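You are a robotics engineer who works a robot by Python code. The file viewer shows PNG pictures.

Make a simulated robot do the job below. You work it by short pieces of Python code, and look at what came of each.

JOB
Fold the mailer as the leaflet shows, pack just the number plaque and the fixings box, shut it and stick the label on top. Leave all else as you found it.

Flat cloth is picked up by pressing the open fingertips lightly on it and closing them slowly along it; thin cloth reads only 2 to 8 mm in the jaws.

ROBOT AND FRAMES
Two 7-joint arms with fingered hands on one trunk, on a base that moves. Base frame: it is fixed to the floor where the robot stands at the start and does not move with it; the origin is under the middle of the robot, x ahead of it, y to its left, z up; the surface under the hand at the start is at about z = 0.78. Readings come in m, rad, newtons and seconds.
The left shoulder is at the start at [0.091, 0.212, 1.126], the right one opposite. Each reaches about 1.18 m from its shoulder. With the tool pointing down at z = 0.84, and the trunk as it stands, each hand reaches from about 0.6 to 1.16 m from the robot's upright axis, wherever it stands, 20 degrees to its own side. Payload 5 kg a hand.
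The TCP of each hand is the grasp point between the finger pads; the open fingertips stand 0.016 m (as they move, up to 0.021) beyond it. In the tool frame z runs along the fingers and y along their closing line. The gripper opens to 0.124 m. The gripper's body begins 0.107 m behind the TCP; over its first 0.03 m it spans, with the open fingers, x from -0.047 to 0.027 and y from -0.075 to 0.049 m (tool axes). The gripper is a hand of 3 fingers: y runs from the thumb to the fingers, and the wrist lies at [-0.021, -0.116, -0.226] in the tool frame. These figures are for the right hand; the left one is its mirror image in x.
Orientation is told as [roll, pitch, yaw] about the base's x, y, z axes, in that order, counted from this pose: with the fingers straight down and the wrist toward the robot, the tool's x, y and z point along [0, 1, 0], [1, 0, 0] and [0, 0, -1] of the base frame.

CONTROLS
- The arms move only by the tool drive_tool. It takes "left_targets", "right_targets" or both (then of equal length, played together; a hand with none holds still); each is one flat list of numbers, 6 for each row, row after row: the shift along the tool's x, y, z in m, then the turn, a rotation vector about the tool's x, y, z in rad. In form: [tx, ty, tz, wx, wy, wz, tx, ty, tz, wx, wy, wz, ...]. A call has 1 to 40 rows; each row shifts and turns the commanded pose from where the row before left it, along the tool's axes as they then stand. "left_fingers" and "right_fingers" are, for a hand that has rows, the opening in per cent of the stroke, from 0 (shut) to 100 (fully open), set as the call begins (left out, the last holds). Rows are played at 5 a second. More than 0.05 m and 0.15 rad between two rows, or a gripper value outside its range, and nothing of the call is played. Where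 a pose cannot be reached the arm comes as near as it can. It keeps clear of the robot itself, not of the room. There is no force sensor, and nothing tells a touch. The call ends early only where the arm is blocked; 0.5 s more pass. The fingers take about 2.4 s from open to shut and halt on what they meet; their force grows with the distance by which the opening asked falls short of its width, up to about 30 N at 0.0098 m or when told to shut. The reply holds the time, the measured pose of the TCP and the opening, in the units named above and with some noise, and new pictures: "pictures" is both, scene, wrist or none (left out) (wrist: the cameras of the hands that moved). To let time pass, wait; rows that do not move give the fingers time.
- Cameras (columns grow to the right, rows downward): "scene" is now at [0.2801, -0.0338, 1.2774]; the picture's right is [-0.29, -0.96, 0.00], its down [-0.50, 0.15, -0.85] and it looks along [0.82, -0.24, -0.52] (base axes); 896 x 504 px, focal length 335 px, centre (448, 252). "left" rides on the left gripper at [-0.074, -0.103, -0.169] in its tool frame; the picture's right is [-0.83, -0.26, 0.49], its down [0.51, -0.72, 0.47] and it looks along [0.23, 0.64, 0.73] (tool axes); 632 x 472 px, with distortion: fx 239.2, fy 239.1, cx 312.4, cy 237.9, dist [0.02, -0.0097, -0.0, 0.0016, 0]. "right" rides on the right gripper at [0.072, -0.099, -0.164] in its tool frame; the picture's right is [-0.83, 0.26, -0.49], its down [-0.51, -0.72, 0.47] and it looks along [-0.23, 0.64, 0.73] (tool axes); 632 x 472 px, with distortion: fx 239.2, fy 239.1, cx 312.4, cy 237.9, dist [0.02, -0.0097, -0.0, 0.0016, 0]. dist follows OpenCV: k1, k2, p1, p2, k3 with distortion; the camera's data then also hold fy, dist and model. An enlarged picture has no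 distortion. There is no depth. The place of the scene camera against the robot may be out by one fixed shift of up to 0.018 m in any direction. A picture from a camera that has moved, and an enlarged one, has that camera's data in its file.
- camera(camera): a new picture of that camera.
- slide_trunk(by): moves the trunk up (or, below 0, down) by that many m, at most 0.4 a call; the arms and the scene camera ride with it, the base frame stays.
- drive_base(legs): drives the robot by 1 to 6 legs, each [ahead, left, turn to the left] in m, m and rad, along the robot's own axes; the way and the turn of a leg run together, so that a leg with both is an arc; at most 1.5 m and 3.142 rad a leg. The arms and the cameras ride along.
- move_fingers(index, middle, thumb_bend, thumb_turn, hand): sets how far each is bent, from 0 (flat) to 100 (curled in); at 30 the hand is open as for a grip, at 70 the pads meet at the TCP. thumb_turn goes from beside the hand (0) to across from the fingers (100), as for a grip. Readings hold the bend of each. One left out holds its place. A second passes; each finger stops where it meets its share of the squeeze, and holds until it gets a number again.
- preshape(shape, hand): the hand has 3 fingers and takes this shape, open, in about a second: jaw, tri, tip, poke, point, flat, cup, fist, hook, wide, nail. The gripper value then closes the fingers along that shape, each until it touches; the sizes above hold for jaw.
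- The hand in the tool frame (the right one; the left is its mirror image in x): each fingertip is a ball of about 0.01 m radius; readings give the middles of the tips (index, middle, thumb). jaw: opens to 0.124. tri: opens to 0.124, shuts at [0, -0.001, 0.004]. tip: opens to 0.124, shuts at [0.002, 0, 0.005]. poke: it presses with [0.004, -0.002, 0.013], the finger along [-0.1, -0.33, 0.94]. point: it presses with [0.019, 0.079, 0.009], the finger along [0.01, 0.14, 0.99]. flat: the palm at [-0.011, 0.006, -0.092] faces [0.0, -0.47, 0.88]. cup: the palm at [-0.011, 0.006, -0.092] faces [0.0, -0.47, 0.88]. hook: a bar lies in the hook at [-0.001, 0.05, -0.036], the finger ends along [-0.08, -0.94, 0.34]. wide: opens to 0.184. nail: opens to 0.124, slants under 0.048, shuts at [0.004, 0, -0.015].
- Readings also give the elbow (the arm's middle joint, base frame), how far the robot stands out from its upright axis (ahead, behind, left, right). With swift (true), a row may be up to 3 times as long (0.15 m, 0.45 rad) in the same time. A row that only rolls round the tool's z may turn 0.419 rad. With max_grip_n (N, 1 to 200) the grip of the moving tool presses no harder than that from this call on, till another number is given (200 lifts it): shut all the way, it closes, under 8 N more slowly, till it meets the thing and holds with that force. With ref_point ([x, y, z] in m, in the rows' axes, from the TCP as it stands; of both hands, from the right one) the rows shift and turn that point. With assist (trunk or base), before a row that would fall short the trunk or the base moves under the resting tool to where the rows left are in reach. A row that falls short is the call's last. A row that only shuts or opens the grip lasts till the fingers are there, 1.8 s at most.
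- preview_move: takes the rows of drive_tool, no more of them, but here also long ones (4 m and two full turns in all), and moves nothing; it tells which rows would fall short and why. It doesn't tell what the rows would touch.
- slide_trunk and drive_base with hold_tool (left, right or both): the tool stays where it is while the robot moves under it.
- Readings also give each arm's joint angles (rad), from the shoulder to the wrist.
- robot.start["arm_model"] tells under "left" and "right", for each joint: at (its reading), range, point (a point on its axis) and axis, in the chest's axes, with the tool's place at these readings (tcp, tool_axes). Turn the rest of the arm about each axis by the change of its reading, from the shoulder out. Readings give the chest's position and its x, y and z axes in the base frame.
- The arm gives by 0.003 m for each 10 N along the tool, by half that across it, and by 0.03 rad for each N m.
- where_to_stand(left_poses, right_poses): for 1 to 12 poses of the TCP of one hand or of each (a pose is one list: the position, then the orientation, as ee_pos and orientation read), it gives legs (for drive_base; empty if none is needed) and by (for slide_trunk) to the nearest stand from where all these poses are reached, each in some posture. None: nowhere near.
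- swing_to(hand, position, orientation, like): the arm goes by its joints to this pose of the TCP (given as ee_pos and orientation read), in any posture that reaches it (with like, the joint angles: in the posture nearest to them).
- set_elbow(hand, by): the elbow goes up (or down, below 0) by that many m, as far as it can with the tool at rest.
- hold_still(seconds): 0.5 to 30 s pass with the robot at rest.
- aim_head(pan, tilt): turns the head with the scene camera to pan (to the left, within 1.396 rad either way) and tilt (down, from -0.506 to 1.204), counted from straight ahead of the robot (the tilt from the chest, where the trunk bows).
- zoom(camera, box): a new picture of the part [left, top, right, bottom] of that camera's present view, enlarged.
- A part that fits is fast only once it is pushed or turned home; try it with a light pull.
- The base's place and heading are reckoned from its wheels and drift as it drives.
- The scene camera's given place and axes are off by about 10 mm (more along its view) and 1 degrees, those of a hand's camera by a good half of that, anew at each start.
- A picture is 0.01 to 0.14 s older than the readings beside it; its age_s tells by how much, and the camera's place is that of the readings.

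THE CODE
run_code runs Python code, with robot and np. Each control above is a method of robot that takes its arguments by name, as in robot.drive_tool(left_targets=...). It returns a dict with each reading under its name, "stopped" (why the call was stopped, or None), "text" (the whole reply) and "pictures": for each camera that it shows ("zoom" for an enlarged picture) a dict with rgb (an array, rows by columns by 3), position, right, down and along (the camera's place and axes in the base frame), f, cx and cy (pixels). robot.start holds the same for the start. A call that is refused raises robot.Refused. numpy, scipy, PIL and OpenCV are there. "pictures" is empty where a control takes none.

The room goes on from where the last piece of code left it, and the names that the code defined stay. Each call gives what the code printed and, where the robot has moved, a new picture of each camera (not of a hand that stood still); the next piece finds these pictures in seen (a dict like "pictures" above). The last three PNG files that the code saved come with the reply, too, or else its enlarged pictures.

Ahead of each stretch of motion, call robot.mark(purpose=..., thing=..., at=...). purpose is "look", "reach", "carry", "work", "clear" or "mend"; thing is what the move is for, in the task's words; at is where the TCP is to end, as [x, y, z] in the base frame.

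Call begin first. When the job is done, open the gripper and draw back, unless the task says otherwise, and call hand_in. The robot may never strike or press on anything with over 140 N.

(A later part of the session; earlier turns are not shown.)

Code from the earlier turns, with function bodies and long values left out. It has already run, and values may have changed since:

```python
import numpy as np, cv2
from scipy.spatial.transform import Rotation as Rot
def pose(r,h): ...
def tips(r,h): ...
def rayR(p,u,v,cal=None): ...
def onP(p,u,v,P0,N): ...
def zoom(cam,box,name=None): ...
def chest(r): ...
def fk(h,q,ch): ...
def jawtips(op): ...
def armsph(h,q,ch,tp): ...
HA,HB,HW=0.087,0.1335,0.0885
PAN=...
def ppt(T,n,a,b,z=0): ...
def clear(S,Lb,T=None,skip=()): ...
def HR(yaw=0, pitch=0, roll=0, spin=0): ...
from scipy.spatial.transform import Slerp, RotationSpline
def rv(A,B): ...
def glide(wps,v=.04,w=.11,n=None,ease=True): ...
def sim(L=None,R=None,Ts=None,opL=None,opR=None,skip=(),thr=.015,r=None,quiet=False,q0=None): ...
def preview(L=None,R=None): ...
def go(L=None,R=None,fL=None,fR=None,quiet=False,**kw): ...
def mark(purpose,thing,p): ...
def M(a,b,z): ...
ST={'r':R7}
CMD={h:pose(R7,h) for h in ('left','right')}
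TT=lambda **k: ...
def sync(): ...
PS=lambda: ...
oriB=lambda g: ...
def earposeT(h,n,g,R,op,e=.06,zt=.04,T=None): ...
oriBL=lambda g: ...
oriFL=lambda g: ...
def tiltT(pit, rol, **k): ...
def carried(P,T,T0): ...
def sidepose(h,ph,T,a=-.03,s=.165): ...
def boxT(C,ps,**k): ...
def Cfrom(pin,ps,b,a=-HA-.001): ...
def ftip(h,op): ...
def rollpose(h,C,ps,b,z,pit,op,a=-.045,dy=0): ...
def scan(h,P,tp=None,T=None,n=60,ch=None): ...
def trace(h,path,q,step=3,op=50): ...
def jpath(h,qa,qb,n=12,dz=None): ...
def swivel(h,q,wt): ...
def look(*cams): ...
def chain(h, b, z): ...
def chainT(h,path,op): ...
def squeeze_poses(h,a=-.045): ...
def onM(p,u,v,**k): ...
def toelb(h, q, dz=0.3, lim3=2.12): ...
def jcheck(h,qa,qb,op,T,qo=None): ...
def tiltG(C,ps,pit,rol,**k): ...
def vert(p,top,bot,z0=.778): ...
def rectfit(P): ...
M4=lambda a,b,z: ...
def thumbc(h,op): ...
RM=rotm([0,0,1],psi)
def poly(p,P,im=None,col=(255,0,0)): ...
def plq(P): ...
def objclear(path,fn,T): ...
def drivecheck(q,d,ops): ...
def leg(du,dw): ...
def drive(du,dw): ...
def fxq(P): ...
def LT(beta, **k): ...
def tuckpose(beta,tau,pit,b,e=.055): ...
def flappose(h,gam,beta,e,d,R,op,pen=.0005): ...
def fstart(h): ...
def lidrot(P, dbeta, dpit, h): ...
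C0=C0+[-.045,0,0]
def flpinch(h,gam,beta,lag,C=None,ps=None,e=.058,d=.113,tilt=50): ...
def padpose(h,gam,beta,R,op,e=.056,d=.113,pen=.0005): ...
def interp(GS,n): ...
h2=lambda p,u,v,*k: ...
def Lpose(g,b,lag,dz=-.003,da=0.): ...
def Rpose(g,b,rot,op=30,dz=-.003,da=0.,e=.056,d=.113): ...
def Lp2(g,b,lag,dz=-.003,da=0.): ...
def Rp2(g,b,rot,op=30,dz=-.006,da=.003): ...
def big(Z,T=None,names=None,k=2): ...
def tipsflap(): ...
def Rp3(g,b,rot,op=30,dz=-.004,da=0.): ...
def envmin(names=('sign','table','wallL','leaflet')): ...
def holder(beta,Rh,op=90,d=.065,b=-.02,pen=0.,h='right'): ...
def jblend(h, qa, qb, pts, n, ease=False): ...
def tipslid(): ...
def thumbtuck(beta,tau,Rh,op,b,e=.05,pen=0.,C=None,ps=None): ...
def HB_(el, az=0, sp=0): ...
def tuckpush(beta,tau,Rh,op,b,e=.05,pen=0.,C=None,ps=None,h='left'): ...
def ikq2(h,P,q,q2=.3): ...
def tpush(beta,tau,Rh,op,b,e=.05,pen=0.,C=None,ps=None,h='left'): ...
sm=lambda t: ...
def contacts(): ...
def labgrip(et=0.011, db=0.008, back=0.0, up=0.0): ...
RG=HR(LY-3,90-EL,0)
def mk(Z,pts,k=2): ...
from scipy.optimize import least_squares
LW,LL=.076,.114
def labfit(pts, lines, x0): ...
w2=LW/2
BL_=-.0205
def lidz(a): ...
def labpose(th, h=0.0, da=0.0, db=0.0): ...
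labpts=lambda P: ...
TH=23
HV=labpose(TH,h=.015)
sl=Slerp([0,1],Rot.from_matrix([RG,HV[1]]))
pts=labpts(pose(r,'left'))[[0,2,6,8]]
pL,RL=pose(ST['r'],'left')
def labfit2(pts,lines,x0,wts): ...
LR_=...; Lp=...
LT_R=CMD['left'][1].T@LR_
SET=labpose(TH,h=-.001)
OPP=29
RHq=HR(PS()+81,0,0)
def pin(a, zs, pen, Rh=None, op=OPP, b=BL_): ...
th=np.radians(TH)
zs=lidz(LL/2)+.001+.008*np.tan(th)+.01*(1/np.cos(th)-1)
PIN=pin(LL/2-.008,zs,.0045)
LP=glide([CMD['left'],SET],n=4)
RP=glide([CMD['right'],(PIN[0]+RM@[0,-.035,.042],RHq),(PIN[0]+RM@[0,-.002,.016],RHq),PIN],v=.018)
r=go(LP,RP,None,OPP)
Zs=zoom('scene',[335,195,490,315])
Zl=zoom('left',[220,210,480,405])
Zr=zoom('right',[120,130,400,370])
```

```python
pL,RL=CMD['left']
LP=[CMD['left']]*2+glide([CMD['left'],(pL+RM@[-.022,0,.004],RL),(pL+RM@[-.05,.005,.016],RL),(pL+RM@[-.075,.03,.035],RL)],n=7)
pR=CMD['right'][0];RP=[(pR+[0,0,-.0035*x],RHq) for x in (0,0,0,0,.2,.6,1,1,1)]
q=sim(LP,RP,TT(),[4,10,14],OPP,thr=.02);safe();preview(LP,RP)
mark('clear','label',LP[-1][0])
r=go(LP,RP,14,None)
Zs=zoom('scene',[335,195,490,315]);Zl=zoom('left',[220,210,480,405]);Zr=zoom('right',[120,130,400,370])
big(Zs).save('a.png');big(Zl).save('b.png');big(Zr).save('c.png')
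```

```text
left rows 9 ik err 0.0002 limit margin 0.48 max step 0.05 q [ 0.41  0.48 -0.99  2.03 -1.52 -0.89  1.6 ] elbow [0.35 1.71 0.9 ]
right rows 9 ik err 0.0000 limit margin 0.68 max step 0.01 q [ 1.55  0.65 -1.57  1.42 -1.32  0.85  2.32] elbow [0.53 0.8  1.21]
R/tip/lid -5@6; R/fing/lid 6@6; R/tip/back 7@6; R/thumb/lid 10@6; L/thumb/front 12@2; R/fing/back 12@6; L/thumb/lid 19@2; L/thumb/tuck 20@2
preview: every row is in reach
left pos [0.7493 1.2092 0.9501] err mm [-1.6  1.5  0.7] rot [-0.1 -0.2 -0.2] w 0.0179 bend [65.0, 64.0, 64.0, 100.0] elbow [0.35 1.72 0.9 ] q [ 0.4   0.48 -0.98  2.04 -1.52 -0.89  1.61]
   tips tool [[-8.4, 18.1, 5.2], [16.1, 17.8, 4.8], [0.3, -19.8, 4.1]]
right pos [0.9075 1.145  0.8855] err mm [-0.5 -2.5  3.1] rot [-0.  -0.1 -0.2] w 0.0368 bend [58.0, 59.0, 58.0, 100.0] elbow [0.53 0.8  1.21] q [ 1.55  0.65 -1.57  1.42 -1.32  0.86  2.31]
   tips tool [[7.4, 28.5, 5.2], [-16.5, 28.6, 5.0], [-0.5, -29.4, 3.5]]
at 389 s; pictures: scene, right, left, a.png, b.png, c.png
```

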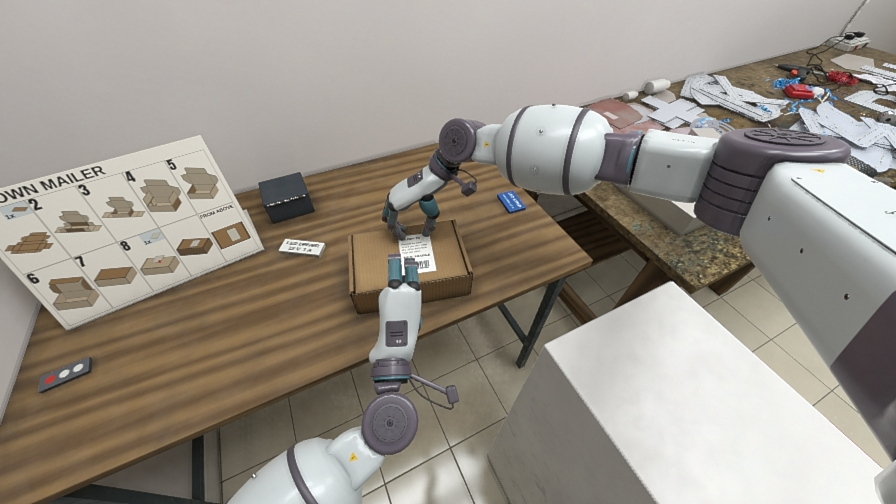

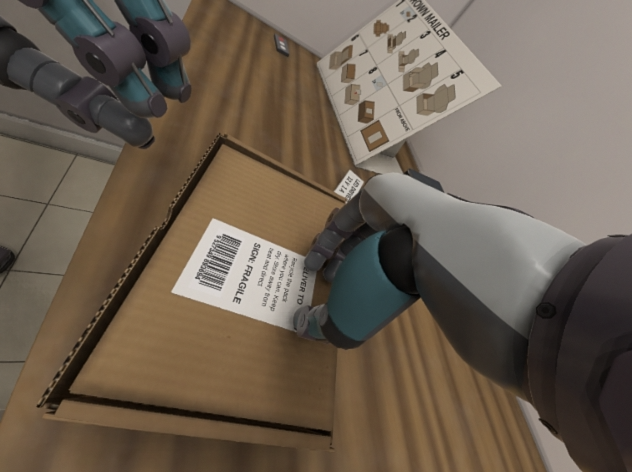

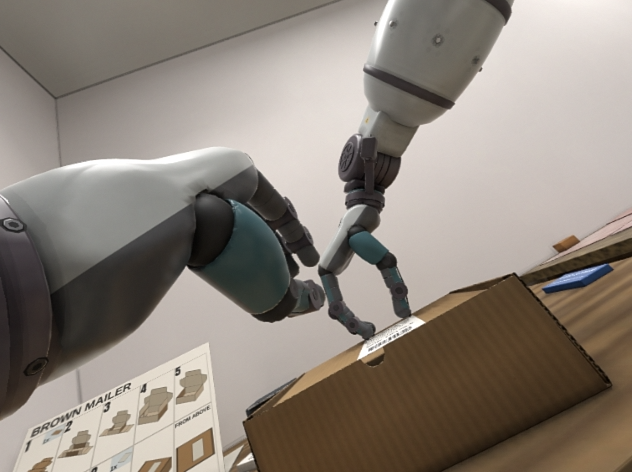

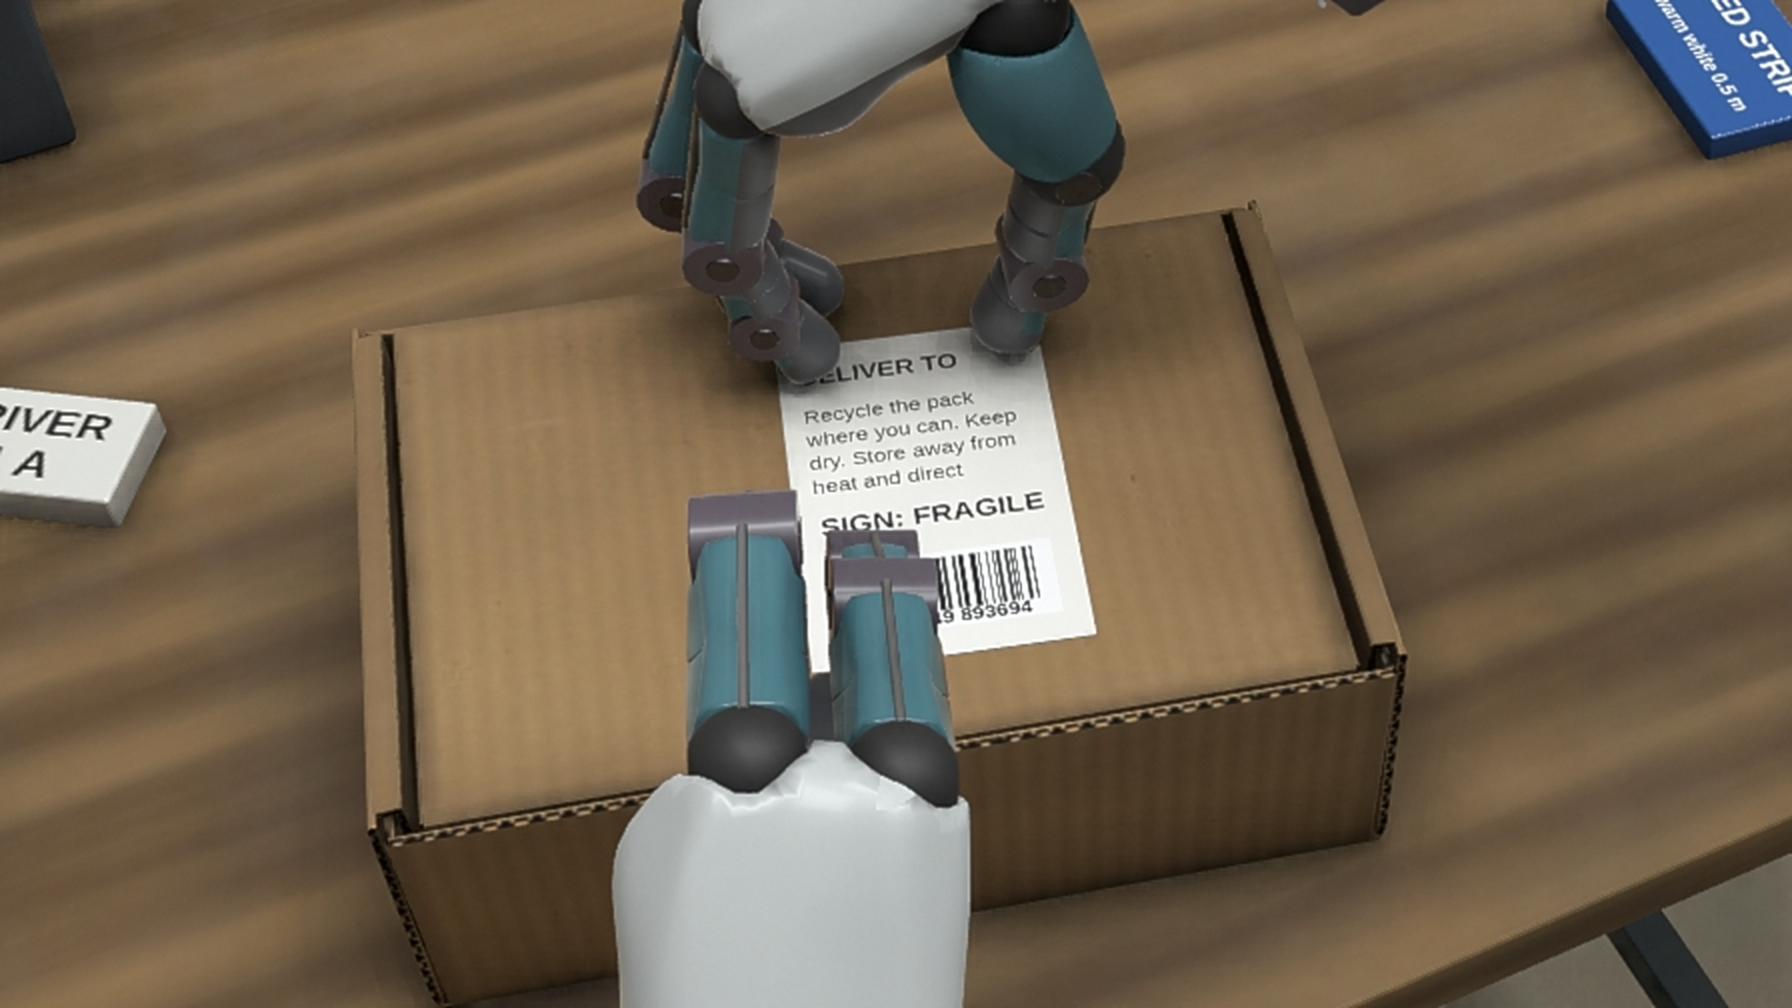

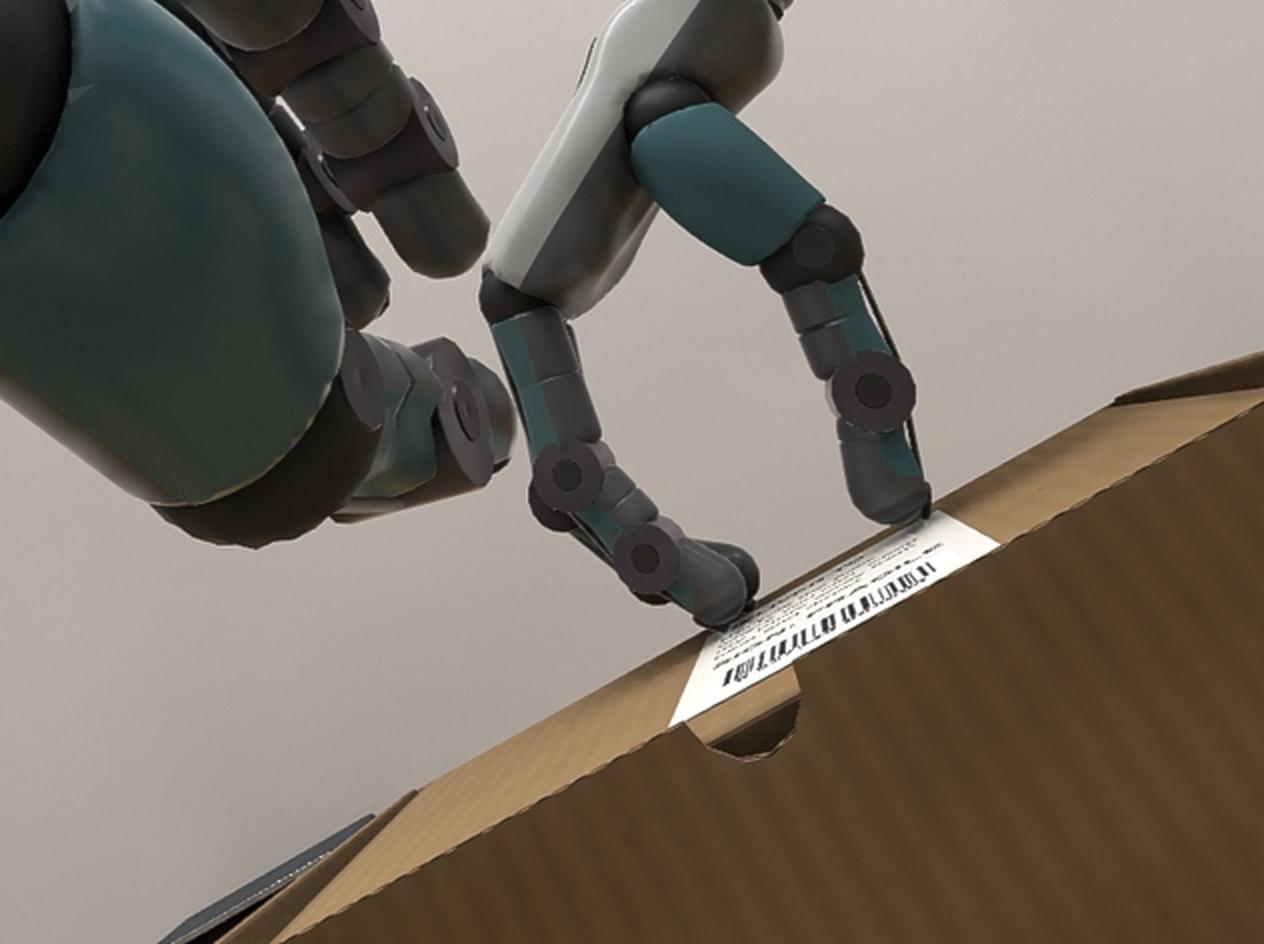

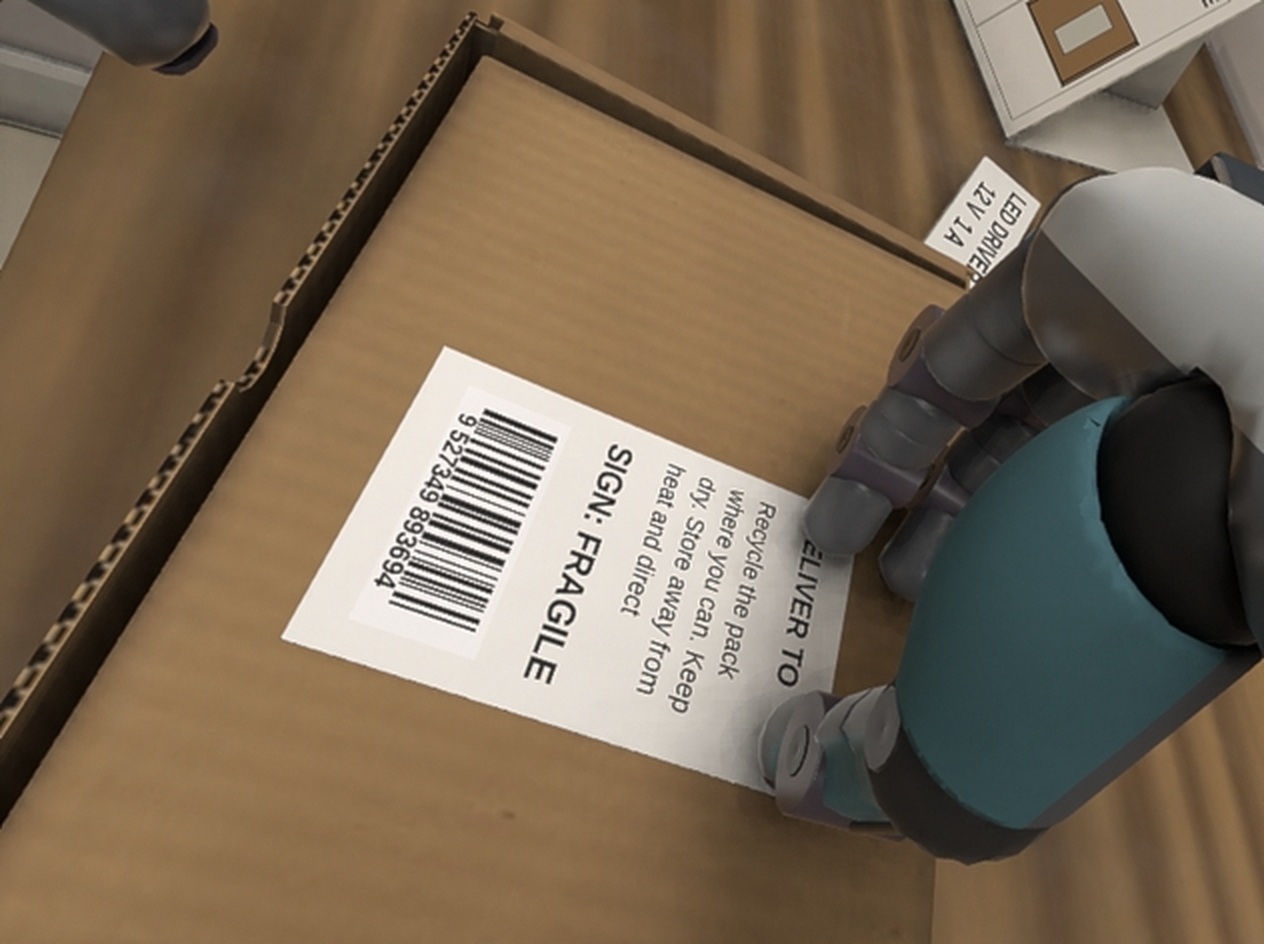

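```python
T=TT();onlid=lambda p,u,v:np.round((onP(p,u/2,v/2,ppt(T,'lid',HA+HW,0,-.002),T['lid'][0][:,2])-C0)@RM,4)
print('scene',[onlid(Zs,*x).tolist() for x in ((1097,634),(1042,345),(779,385),(905,336),(812,673))])
print('right',[onlid(Zr,*x).tolist() for x in ((444,346),(282,637),(768,793),(806,497),(843,620))])
print('tips',np.round((tips(ST['r'],'right')-C0)@RM,4))
z0=CMD['right'][0][2]-lidz(.049)
def tap(a,dz):
    P=pin(a,0,0,b=BL_+.001);return (np.r_[P[0][:2],z0+lidz(a)+dz],RHq)
DP=-.006
A1=(CMD['right'][0]+[0,0,DP],RHq)
RP=[(CMD['right'][0]+[0,0,DP*.6],RHq),A1,A1,A1]
def hop(Pa,a,n=6):
    up=.011;Pb=tap(a,DP)
    return glide([Pa,(np.r_[Pa[0][:2]*.93+Pb[0][:2]*.07,Pa[0][2]-DP+up*.7],RHq),(np.r_[(Pa[0][:2]+Pb[0][:2])/2,(Pa[0][2]+Pb[0][2])/2-DP+up],RHq),(np.r_[Pb[0][:2],Pb[0][2]-DP+up*.6],RHq),Pb],n=n,v=.02)+[Pb]*3
h1=hop(A1,.0,7);h2_=hop(h1[-1],-.044,7);RP=RP+h1+h2_
print(np.round([RM.T@(P[0]-C0) for P in RP],4))
LEnd=(np.array([.77,1.47,.96]),HR(-5,65,0))
LP=glide([CMD['left'],(np.array([.745,1.30,.955]),Slerp([0,1],Rot.from_matrix([CMD['left'][1],LEnd[1]]))(.35).as_matrix()),LEnd],v=.035)
q=sim(LP,RP,TT(),[20,30,40,50,60,70],OPP,thr=.04);safe();envmin();preview(LP,RP)
```

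```text
scene [[-0.0559, -0.0563, 0.0841], [0.0473, -0.0601, 0.0886], [0.047, 0.0163, 0.0886], [0.0584, -0.0217, 0.0891], [-0.0535, 0.02, 0.0842]]
right [[-0.0545, 0.0193, 0.0842], [-0.0568, -0.0564, 0.0841], [0.0456, -0.0603, 0.0886], [0.0426, 0.0161, 0.0884], [0.058, -0.0147, 0.0891]]
tips [[ 0.0502  0.0059  0.1005]
 [ 0.0738  0.0023  0.1007]
 [ 0.0492 -0.0526  0.1022]]
[[ 0.0532 -0.0209  0.099 ]
 [ 0.0532 -0.0209  0.0966]
 [ 0.0532 -0.0209  0.0966]
 [ 0.0532 -0.0209  0.0966]
 [ 0.053  -0.0209  0.1011]
 [ 0.0499 -0.0209  0.1102]
 [ 0.0359 -0.0206  0.1123]
 [ 0.0182 -0.0202  0.1117]
 [ 0.0043 -0.0199  0.1075]
 [ 0.0042 -0.0199  0.0988]
 [ 0.0042 -0.0199  0.0944]
 [ 0.0042 -0.0199  0.0944]
 [ 0.0042 -0.0199  0.0944]
 [ 0.0042 -0.0199  0.0944]
 [ 0.004  -0.0199  0.0987]
 [ 0.0016 -0.0199  0.1078]
 [-0.011  -0.0199  0.1102]
 [-0.0276 -0.0199  0.1096]
 [-0.0398 -0.0199  0.1052]
 [-0.0398 -0.0199  0.0966]
 [-0.0398 -0.0199  0.0925]
 [-0.0398 -0.0199  0.0925]
 [-0.0398 -0.0199  0.0925]
 [-0.0398 -0.0199  0.0925]]
left rows 24 ik err 0.0001 limit margin 0.28 max step 0.06 q [ 0.18  0.91 -0.71  2.23 -1.31 -1.04  1.8 ] elbow [0.3  1.89 1.02]
right rows 24 ik err 0.0001 limit margin 0.47 max step 0.06 q [ 1.54  0.77 -1.64  1.7  -1.47  0.75  2.52] elbow [0.49 0.76 1.22]
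L/elbow/wallL -20@9; R/tip/lid -11@1; L/upper/wallL -5@9; R/fing/lid -0@10; L/fore/wallL 0@9; R/thumb/lid 4@10; R/tip/back 6@1; R/fing/back 8@1; R/tip/tuck 25@20; R/thumb/tuck 26@20; R/fing/tuck 27@20; R/thumb/back 31@1; R/thumb/front 32@20; R/tip/front 33@20; R/fing/front 34@20
Traceback (most recent call last):
  File "code242", line 18, in <module>
    q=sim(LP,RP,TT(),[20,30,40,50,60,70],OPP,thr=.04);safe();envmin();preview(LP,RP)
                                                      ~~~~^^
RuntimeError: risk [(('L', np.str_('elbow'), 'wallL'), -20, 9), (('L', np.str_('upper'), 'wallL'), -5, 9), (('L', np.str_('fore'), 'wallL'), 0, 9)]
at 389 s; pictures: none, as the robot has not moved
```

```python
for p_,R_ in (([.70,1.24,1.02],HR(-12,88,0)),([.72,1.27,1.03],HR(-5,90,0)),([.69,1.22,1.0],HR(-10,85,0)),([.72,1.33,1.0],HR(10,88,0)),([.68,1.25,.98],HR(0,85,0))):
    LEnd=(np.array(p_),R_);LP=glide([CMD['left'],LEnd],v=.03)
    q=sim(LP,None,TT(),80,OPP,thr=-.02);envmin()
    S_,Lb=armsph('left',q['left'],chest(ST['r']),jawtips(80));c=clear(S_,Lb,TT());print('  box clearance',round(min(v for k,v in c.items() if k[1] in PAN),3),'wrist-shoulder',np.round(np.linalg.norm(fk('left',q['left'],chest(ST['r']))[2][5]-fk('left',q['left'],chest(ST['r']))[2][1]),3))
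```

```text
left rows 6 ik err 0.0001 limit margin 0.44 max step 0.10 q [ 0.37  0.5  -1.03  2.08 -1.89 -1.09  1.8 ] elbow [0.33 1.73 0.9 ]

('L', np.str_('cam'), 'sign') 127 @ 0; ('R', np.str_('tip'), 'table') 90 @ 0; ('L', np.str_('elbow'), 'wallL') 147 @ 5; ('R', np.str_('fing'), 'leaflet') 376 @ 0; 
  box clearance 0.108 wrist-shoulder 0.53
left rows 6 ik err 0.0001 limit margin 0.45 max step 0.10 q [ 0.36  0.49 -0.99  2.06 -1.9  -1.16  1.76] elbow [0.33 1.72 0.9 ]

('L', np.str_('cam'), 'sign') 128 @ 0; ('R', np.str_('tip'), 'table') 90 @ 0; ('L', np.str_('elbow'), 'wallL') 152 @ 5; ('R', np.str_('fing'), 'leaflet') 376 @ 0; 
  box clearance 0.106 wrist-shoulder 0.535
left rows 5 ik err 0.0001 limit margin 0.47 max step 0.13 q [ 0.35  0.44 -1.05  2.05 -1.87 -1.11  1.74] elbow [0.32 1.7  0.89]

('L', np.str_('cam'), 'sign') 109 @ 4; ('R', np.str_('tip'), 'table') 90 @ 0; ('L', np.str_('elbow'), 'wallL') 162 @ 0; ('R', np.str_('fing'), 'leaflet') 376 @ 0; 
  box clearance 0.1 wrist-shoulder 0.541
left rows 8 ik err 0.0001 limit margin 0.47 max step 0.08 q [ 0.28  0.45 -0.92  2.02 -1.92 -1.32  1.65] elbow [0.3  1.71 0.89]

('L', np.str_('cam'), 'sign') 128 @ 0; ('R', np.str_('tip'), 'table') 90 @ 0; ('L', np.str_('elbow'), 'wallL') 159 @ 3; ('R', np.str_('fing'), 'leaflet') 376 @ 0; 
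  box clearance 0.089 wrist-shoulder 0.55
left rows 6 ik err 0.0001 limit margin 0.48 max step 0.11 q [ 0.29  0.4  -1.03  2.01 -1.93 -1.24  1.68] elbow [0.29 1.69 0.88]

('L', np.str_('cam'), 'sign') 107 @ 5; ('R', np.str_('tip'), 'table') 90 @ 0; ('L', np.str_('elbow'), 'wallL') 162 @ 0; ('R', np.str_('fing'), 'leaflet') 376 @ 0; 
  box clearance 0.101 wrist-shoulder 0.556
at 389 s; pictures: none, as the robot has not moved
```

```python
LEnd=(np.array([.685,1.27,1.01]),HR(0,88,0));LP=glide([CMD['left'],LEnd],v=.022)
q=sim(LP,RP,TT(),[20,30,40,50,60,70,80],OPP,thr=.02);safe();envmin();preview(LP,RP)
mark('work','label',RP[-1][0])
r=go(LP,RP,80,None)
Zs=zoom('scene',[335,195,490,315]);Zr=zoom('right',[120,130,440,400])
big(Zs).save('a.png');big(Zr).save('c.png')
```

```text
left rows 24 ik err 0.0001 limit margin 0.45 max step 0.09 q [ 0.3   0.44 -1.01  2.06 -1.94 -1.23  1.68] elbow [0.3  1.71 0.89]
right rows 24 ik err 0.0001 limit margin 0.47 max step 0.06 q [ 1.54  0.77 -1.64  1.7  -1.47  0.75  2.52] elbow [0.49 0.76 1.22]
R/tip/lid -11@1; R/fing/lid -0@10; R/thumb/lid 4@10; R/tip/back 6@1; R/fing/back 8@1
('L', np.str_('cam'), 'sign') 125 @ 2; ('R', np.str_('tip'), 'table') 76 @ 20; ('L', np.str_('elbow'), 'wallL') 161 @ 1; ('R', np.str_('fing'), 'leaflet') 374 @ 1; 
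preview: every row is in reach
left pos [0.6818 1.2707 1.0091] err mm [-3.2  0.7 -0.9] rot [ 0.1 -0.2 -0. ] w 0.0993 bend [38.0, 38.0, 38.0, 99.0] elbow [0.3  1.71 0.88] q [ 0.29  0.44 -1.01  2.06 -1.94 -1.23  1.68]
   tips tool [[-8.0, 59.0, 4.7], [15.3, 59.2, 5.1], [-0.1, -60.9, 3.5]]
right pos [0.8163 1.1631 0.8815] err mm [-0.1 -0.8  9.2] rot [-0.2 -0.2  0.1] w 0.0368 bend [58.0, 59.0, 58.0, 100.0] elbow [0.48 0.76 1.21] q [ 1.54  0.78 -1.62  1.71 -1.48  0.76  2.53]
   tips tool [[7.4, 28.5, 5.2], [-14.5, 26.7, 4.7], [-0.5, -29.4, 3.5]]
at 394 s; pictures: scene, right, left, a.png, c.png
```

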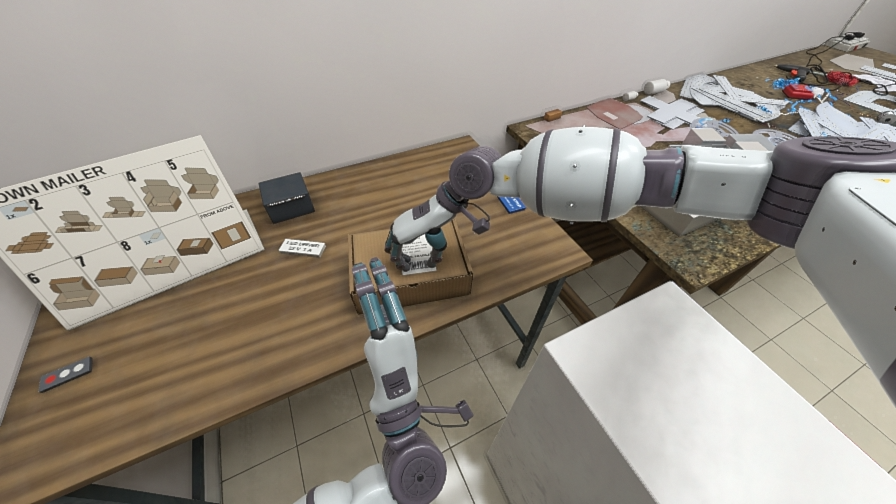

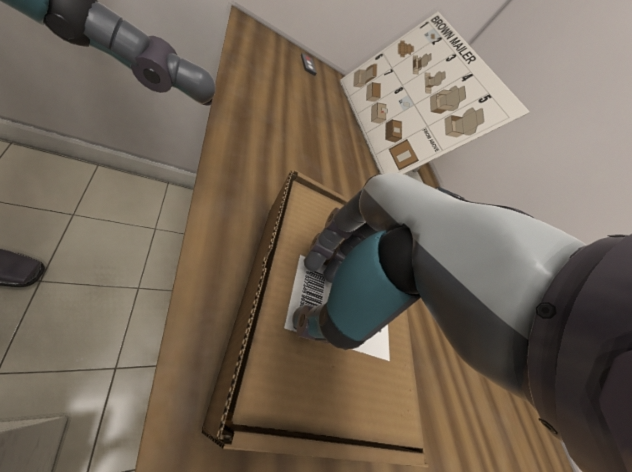

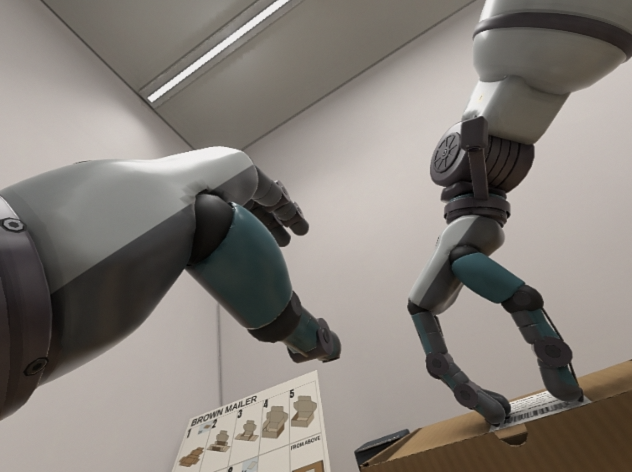

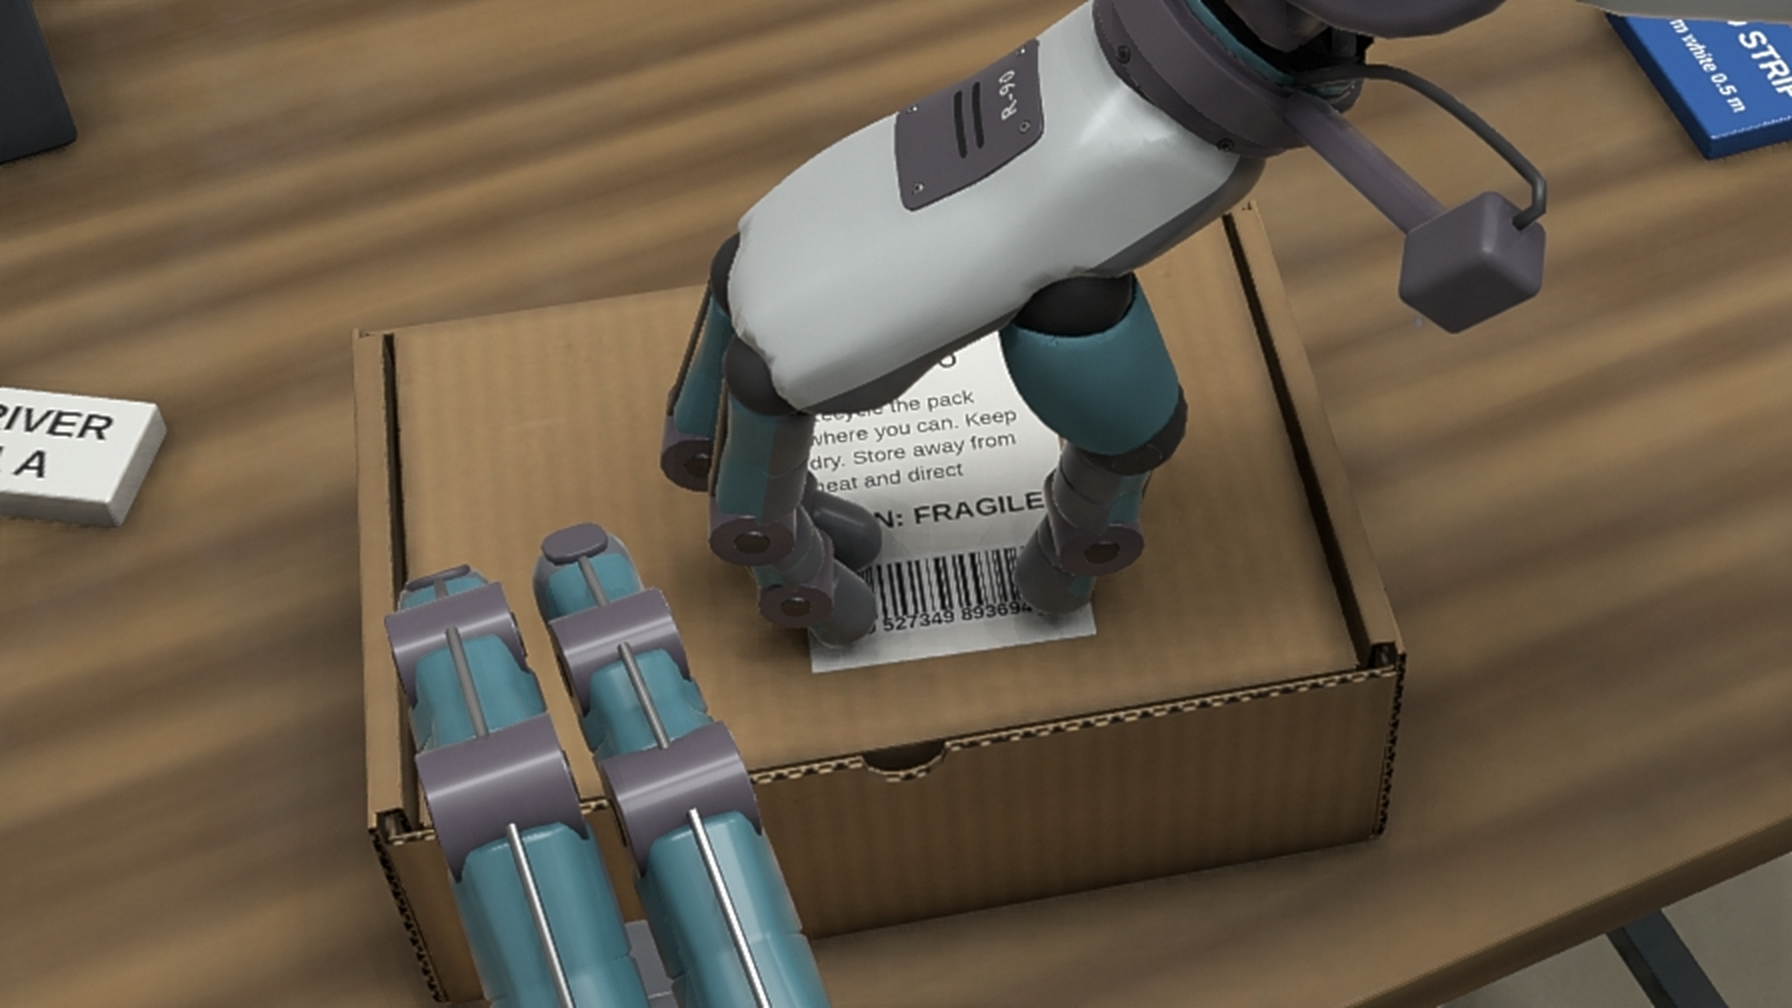

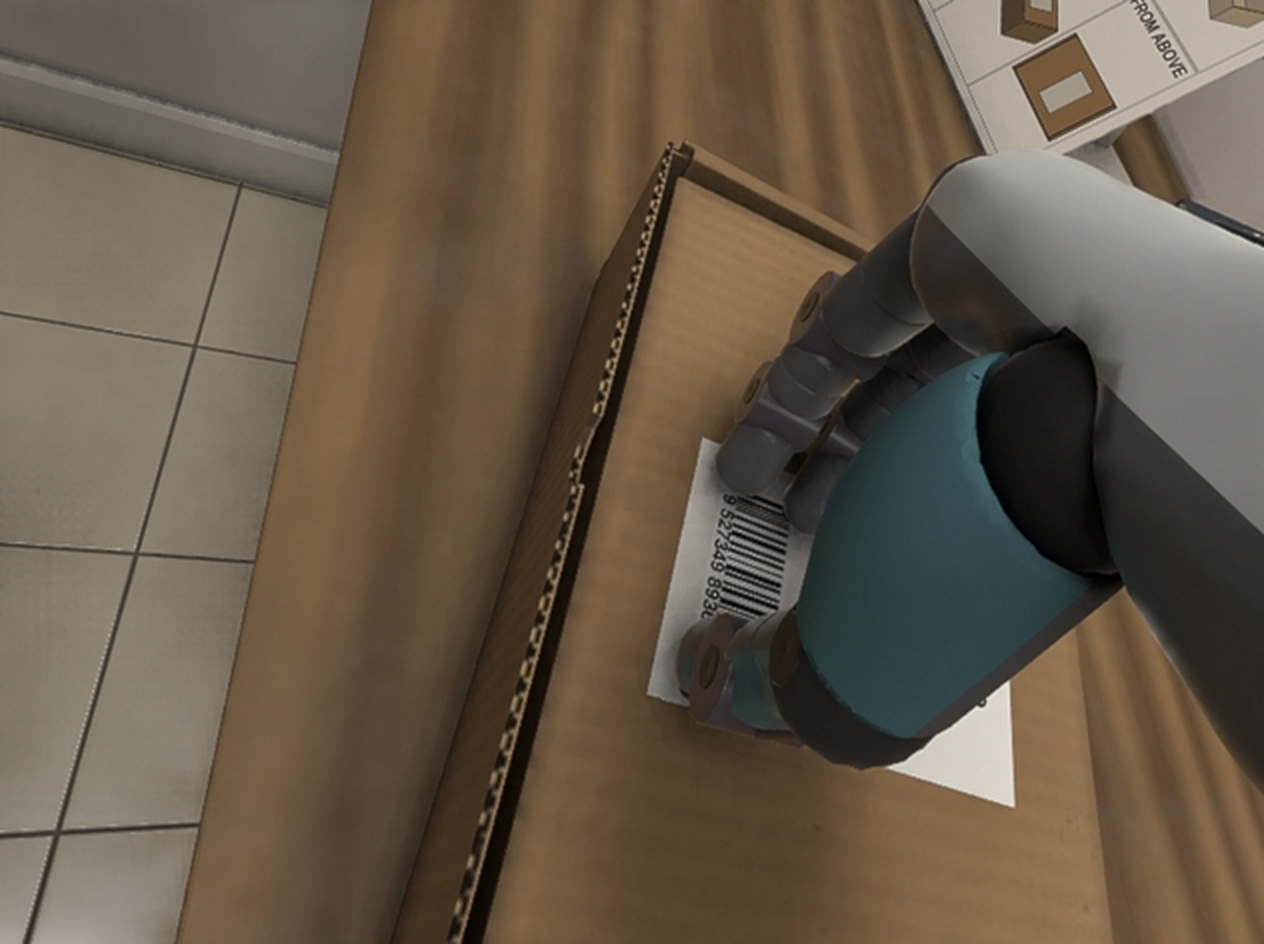

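```python
Pa=CMD['right'];Pc=(np.r_[M(.001-.003,-.0203,0)[:2],z0+lidz(0)-.0055],RHq)
RP=glide([Pa,(Pa[0]+RM@[.003,0,.014],RHq),((Pa[0]+Pc[0])/2+[0,0,.017],RHq),(Pc[0]+[0,0,.012],RHq),Pc],n=7,v=.02)+[Pc]*3
print(np.round((jawtips(10)@RHq.T+Pc[0]-C0)@RM,4))
q=sim(None,RP,TT(),80,10,thr=.0);safe();preview(None,RP)
mark('work','label',Pc[0])
r=go(None,RP[:2],None,None,quiet=True) if False else None
r=go(None,RP,None,12)
REnd=(np.array([.80,1.02,1.04]),RHq)
RP2=glide([Pc,(Pc[0]+[0,-.002,.035],RHq),(np.array([.83,1.11,.99]),RHq),REnd],v=.035)
q=sim(None,RP2,TT(),80,[12,14,20,26,32,40,50,60,70,80],thr=.03);safe();envmin();preview(None,RP2)
```

```text
[[-0.0078 -0.0026  0.0904]
 [ 0.0164 -0.0064  0.0899]
 [-0.0047 -0.0372  0.0919]]
right rows 10 ik err 0.0002 limit margin 0.48 max step 0.04 q [ 1.53  0.72 -1.6   1.59 -1.41  0.8   2.43] elbow [0.5  0.78 1.21]
R/tip/lid -10@6
preview: every row is in reach
left pos [0.6814 1.2709 1.0089] err mm [-3.6  0.9 -1.1] rot [ 0.1 -0.1 -0. ] w 0.0993 bend [38.0, 38.0, 38.0, 99.0] elbow [0.3  1.71 0.89] q [ 0.3   0.45 -1.02  2.06 -1.94 -1.24  1.68]
   tips tool [[-8.0, 59.0, 4.7], [15.3, 59.2, 5.1], [-0.1, -60.9, 3.5]]
right pos [0.8548 1.1572 0.884 ] err mm [ 1.2 -0.1  9.3] rot [-0.1 -0.1  0.4] w 0.0126 bend [64.0, 66.0, 66.0, 100.0] elbow [0.5  0.77 1.22] q [ 1.55  0.73 -1.6   1.6  -1.41  0.8   2.45]
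   tips tool [[8.4, 18.0, 5.6], [-15.0, 17.6, 4.6], [1.0, -17.0, 3.7]]
right rows 9 ik err 0.0001 limit margin 0.52 max step 0.05 q [ 1.7   1.03 -1.5   1.77 -1.22  1.03  2.35] elbow [0.4  0.69 1.29]
R/tip/lid -2@0; R/fing/lid 9@0; R/thumb/lid 12@0
('L', np.str_('cam'), 'sign') 127 @ 0; ('R', np.str_('tip'), 'table') 87 @ 0; ('L', np.str_('elbow'), 'wallL') 164 @ 0; ('R', np.str_('fing'), 'leaflet') 401 @ 0; 
preview: every row is in reach
at 397 s; pictures: scene, right
```

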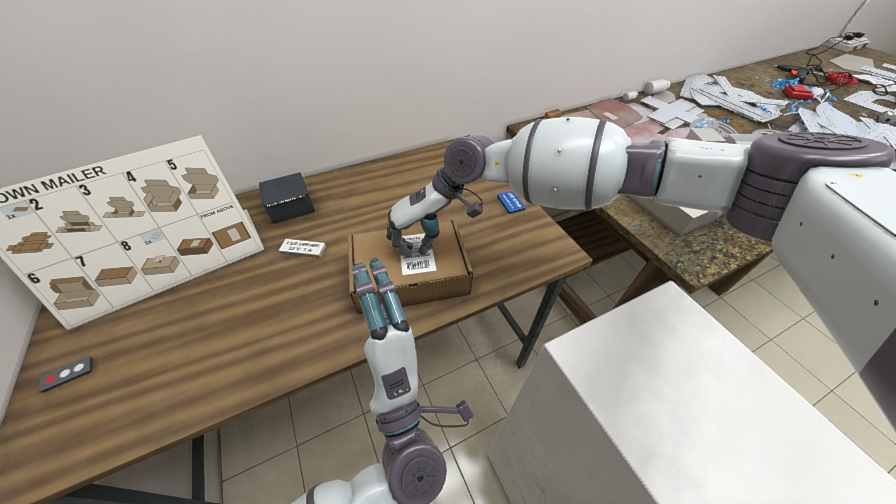

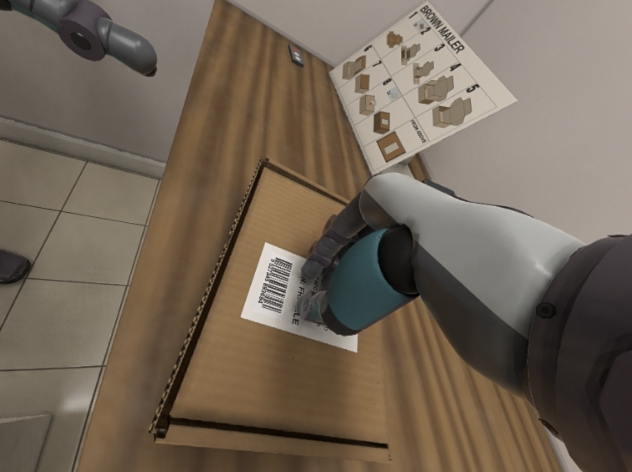

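```python
RP2=[(Pc[0]+[0,0,.012],RHq)]+glide([(Pc[0]+[0,0,.012],RHq),(Pc[0]+[0,-.004,.045],RHq),(np.array([.83,1.11,.99]),RHq),REnd],v=.035)
q=sim(None,RP2,TT(),80,[12,14,20,26,32,40,50,60,70,80],thr=.0);safe();preview(None,RP2)
mark('clear','label',REnd[0])
r=go(None,RP2+[REnd]*2,None,80)
Zs=zoom('scene',[335,195,490,315]);big(Zs).save('a.png')
P_=look('right');Zr=zoom('right',[150,170,400,380]);big(Zr).save('c.png')
Za=zoom('scene',[0,120,620,440]);big(Za).save('b.png')
```

```text
right rows 10 ik err 0.0001 limit margin 0.52 max step 0.05 q [ 1.7   1.03 -1.5   1.77 -1.22  1.03  2.35] elbow [0.4  0.69 1.29]

preview: every row is in reach
left pos [0.6846 1.2709 1.0106] err mm [-0.4  0.9  0.6] rot [ 0.1  0.  -0. ] w 0.0993 bend [38.0, 38.0, 38.0, 99.0] elbow [0.3  1.71 0.89] q [ 0.3   0.45 -1.02  2.06 -1.94 -1.24  1.67]
   tips tool [[-8.0, 59.0, 4.7], [15.3, 59.2, 5.1], [-0.1, -60.9, 3.5]]
right pos [0.8027 1.019  1.0414] err mm [ 2.7 -1.   1.4] rot [-0.1 -0.1  0.2] w 0.1013 bend [38.0, 38.0, 37.0, 99.0] elbow [0.4  0.69 1.29] q [ 1.69  1.03 -1.49  1.77 -1.23  1.03  2.36]
   tips tool [[9.8, 59.2, 5.4], [-15.7, 58.6, 4.6], [-0.3, -61.2, 4.3]]
at 399 s; pictures: scene, right, a.png, c.png, b.png
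```

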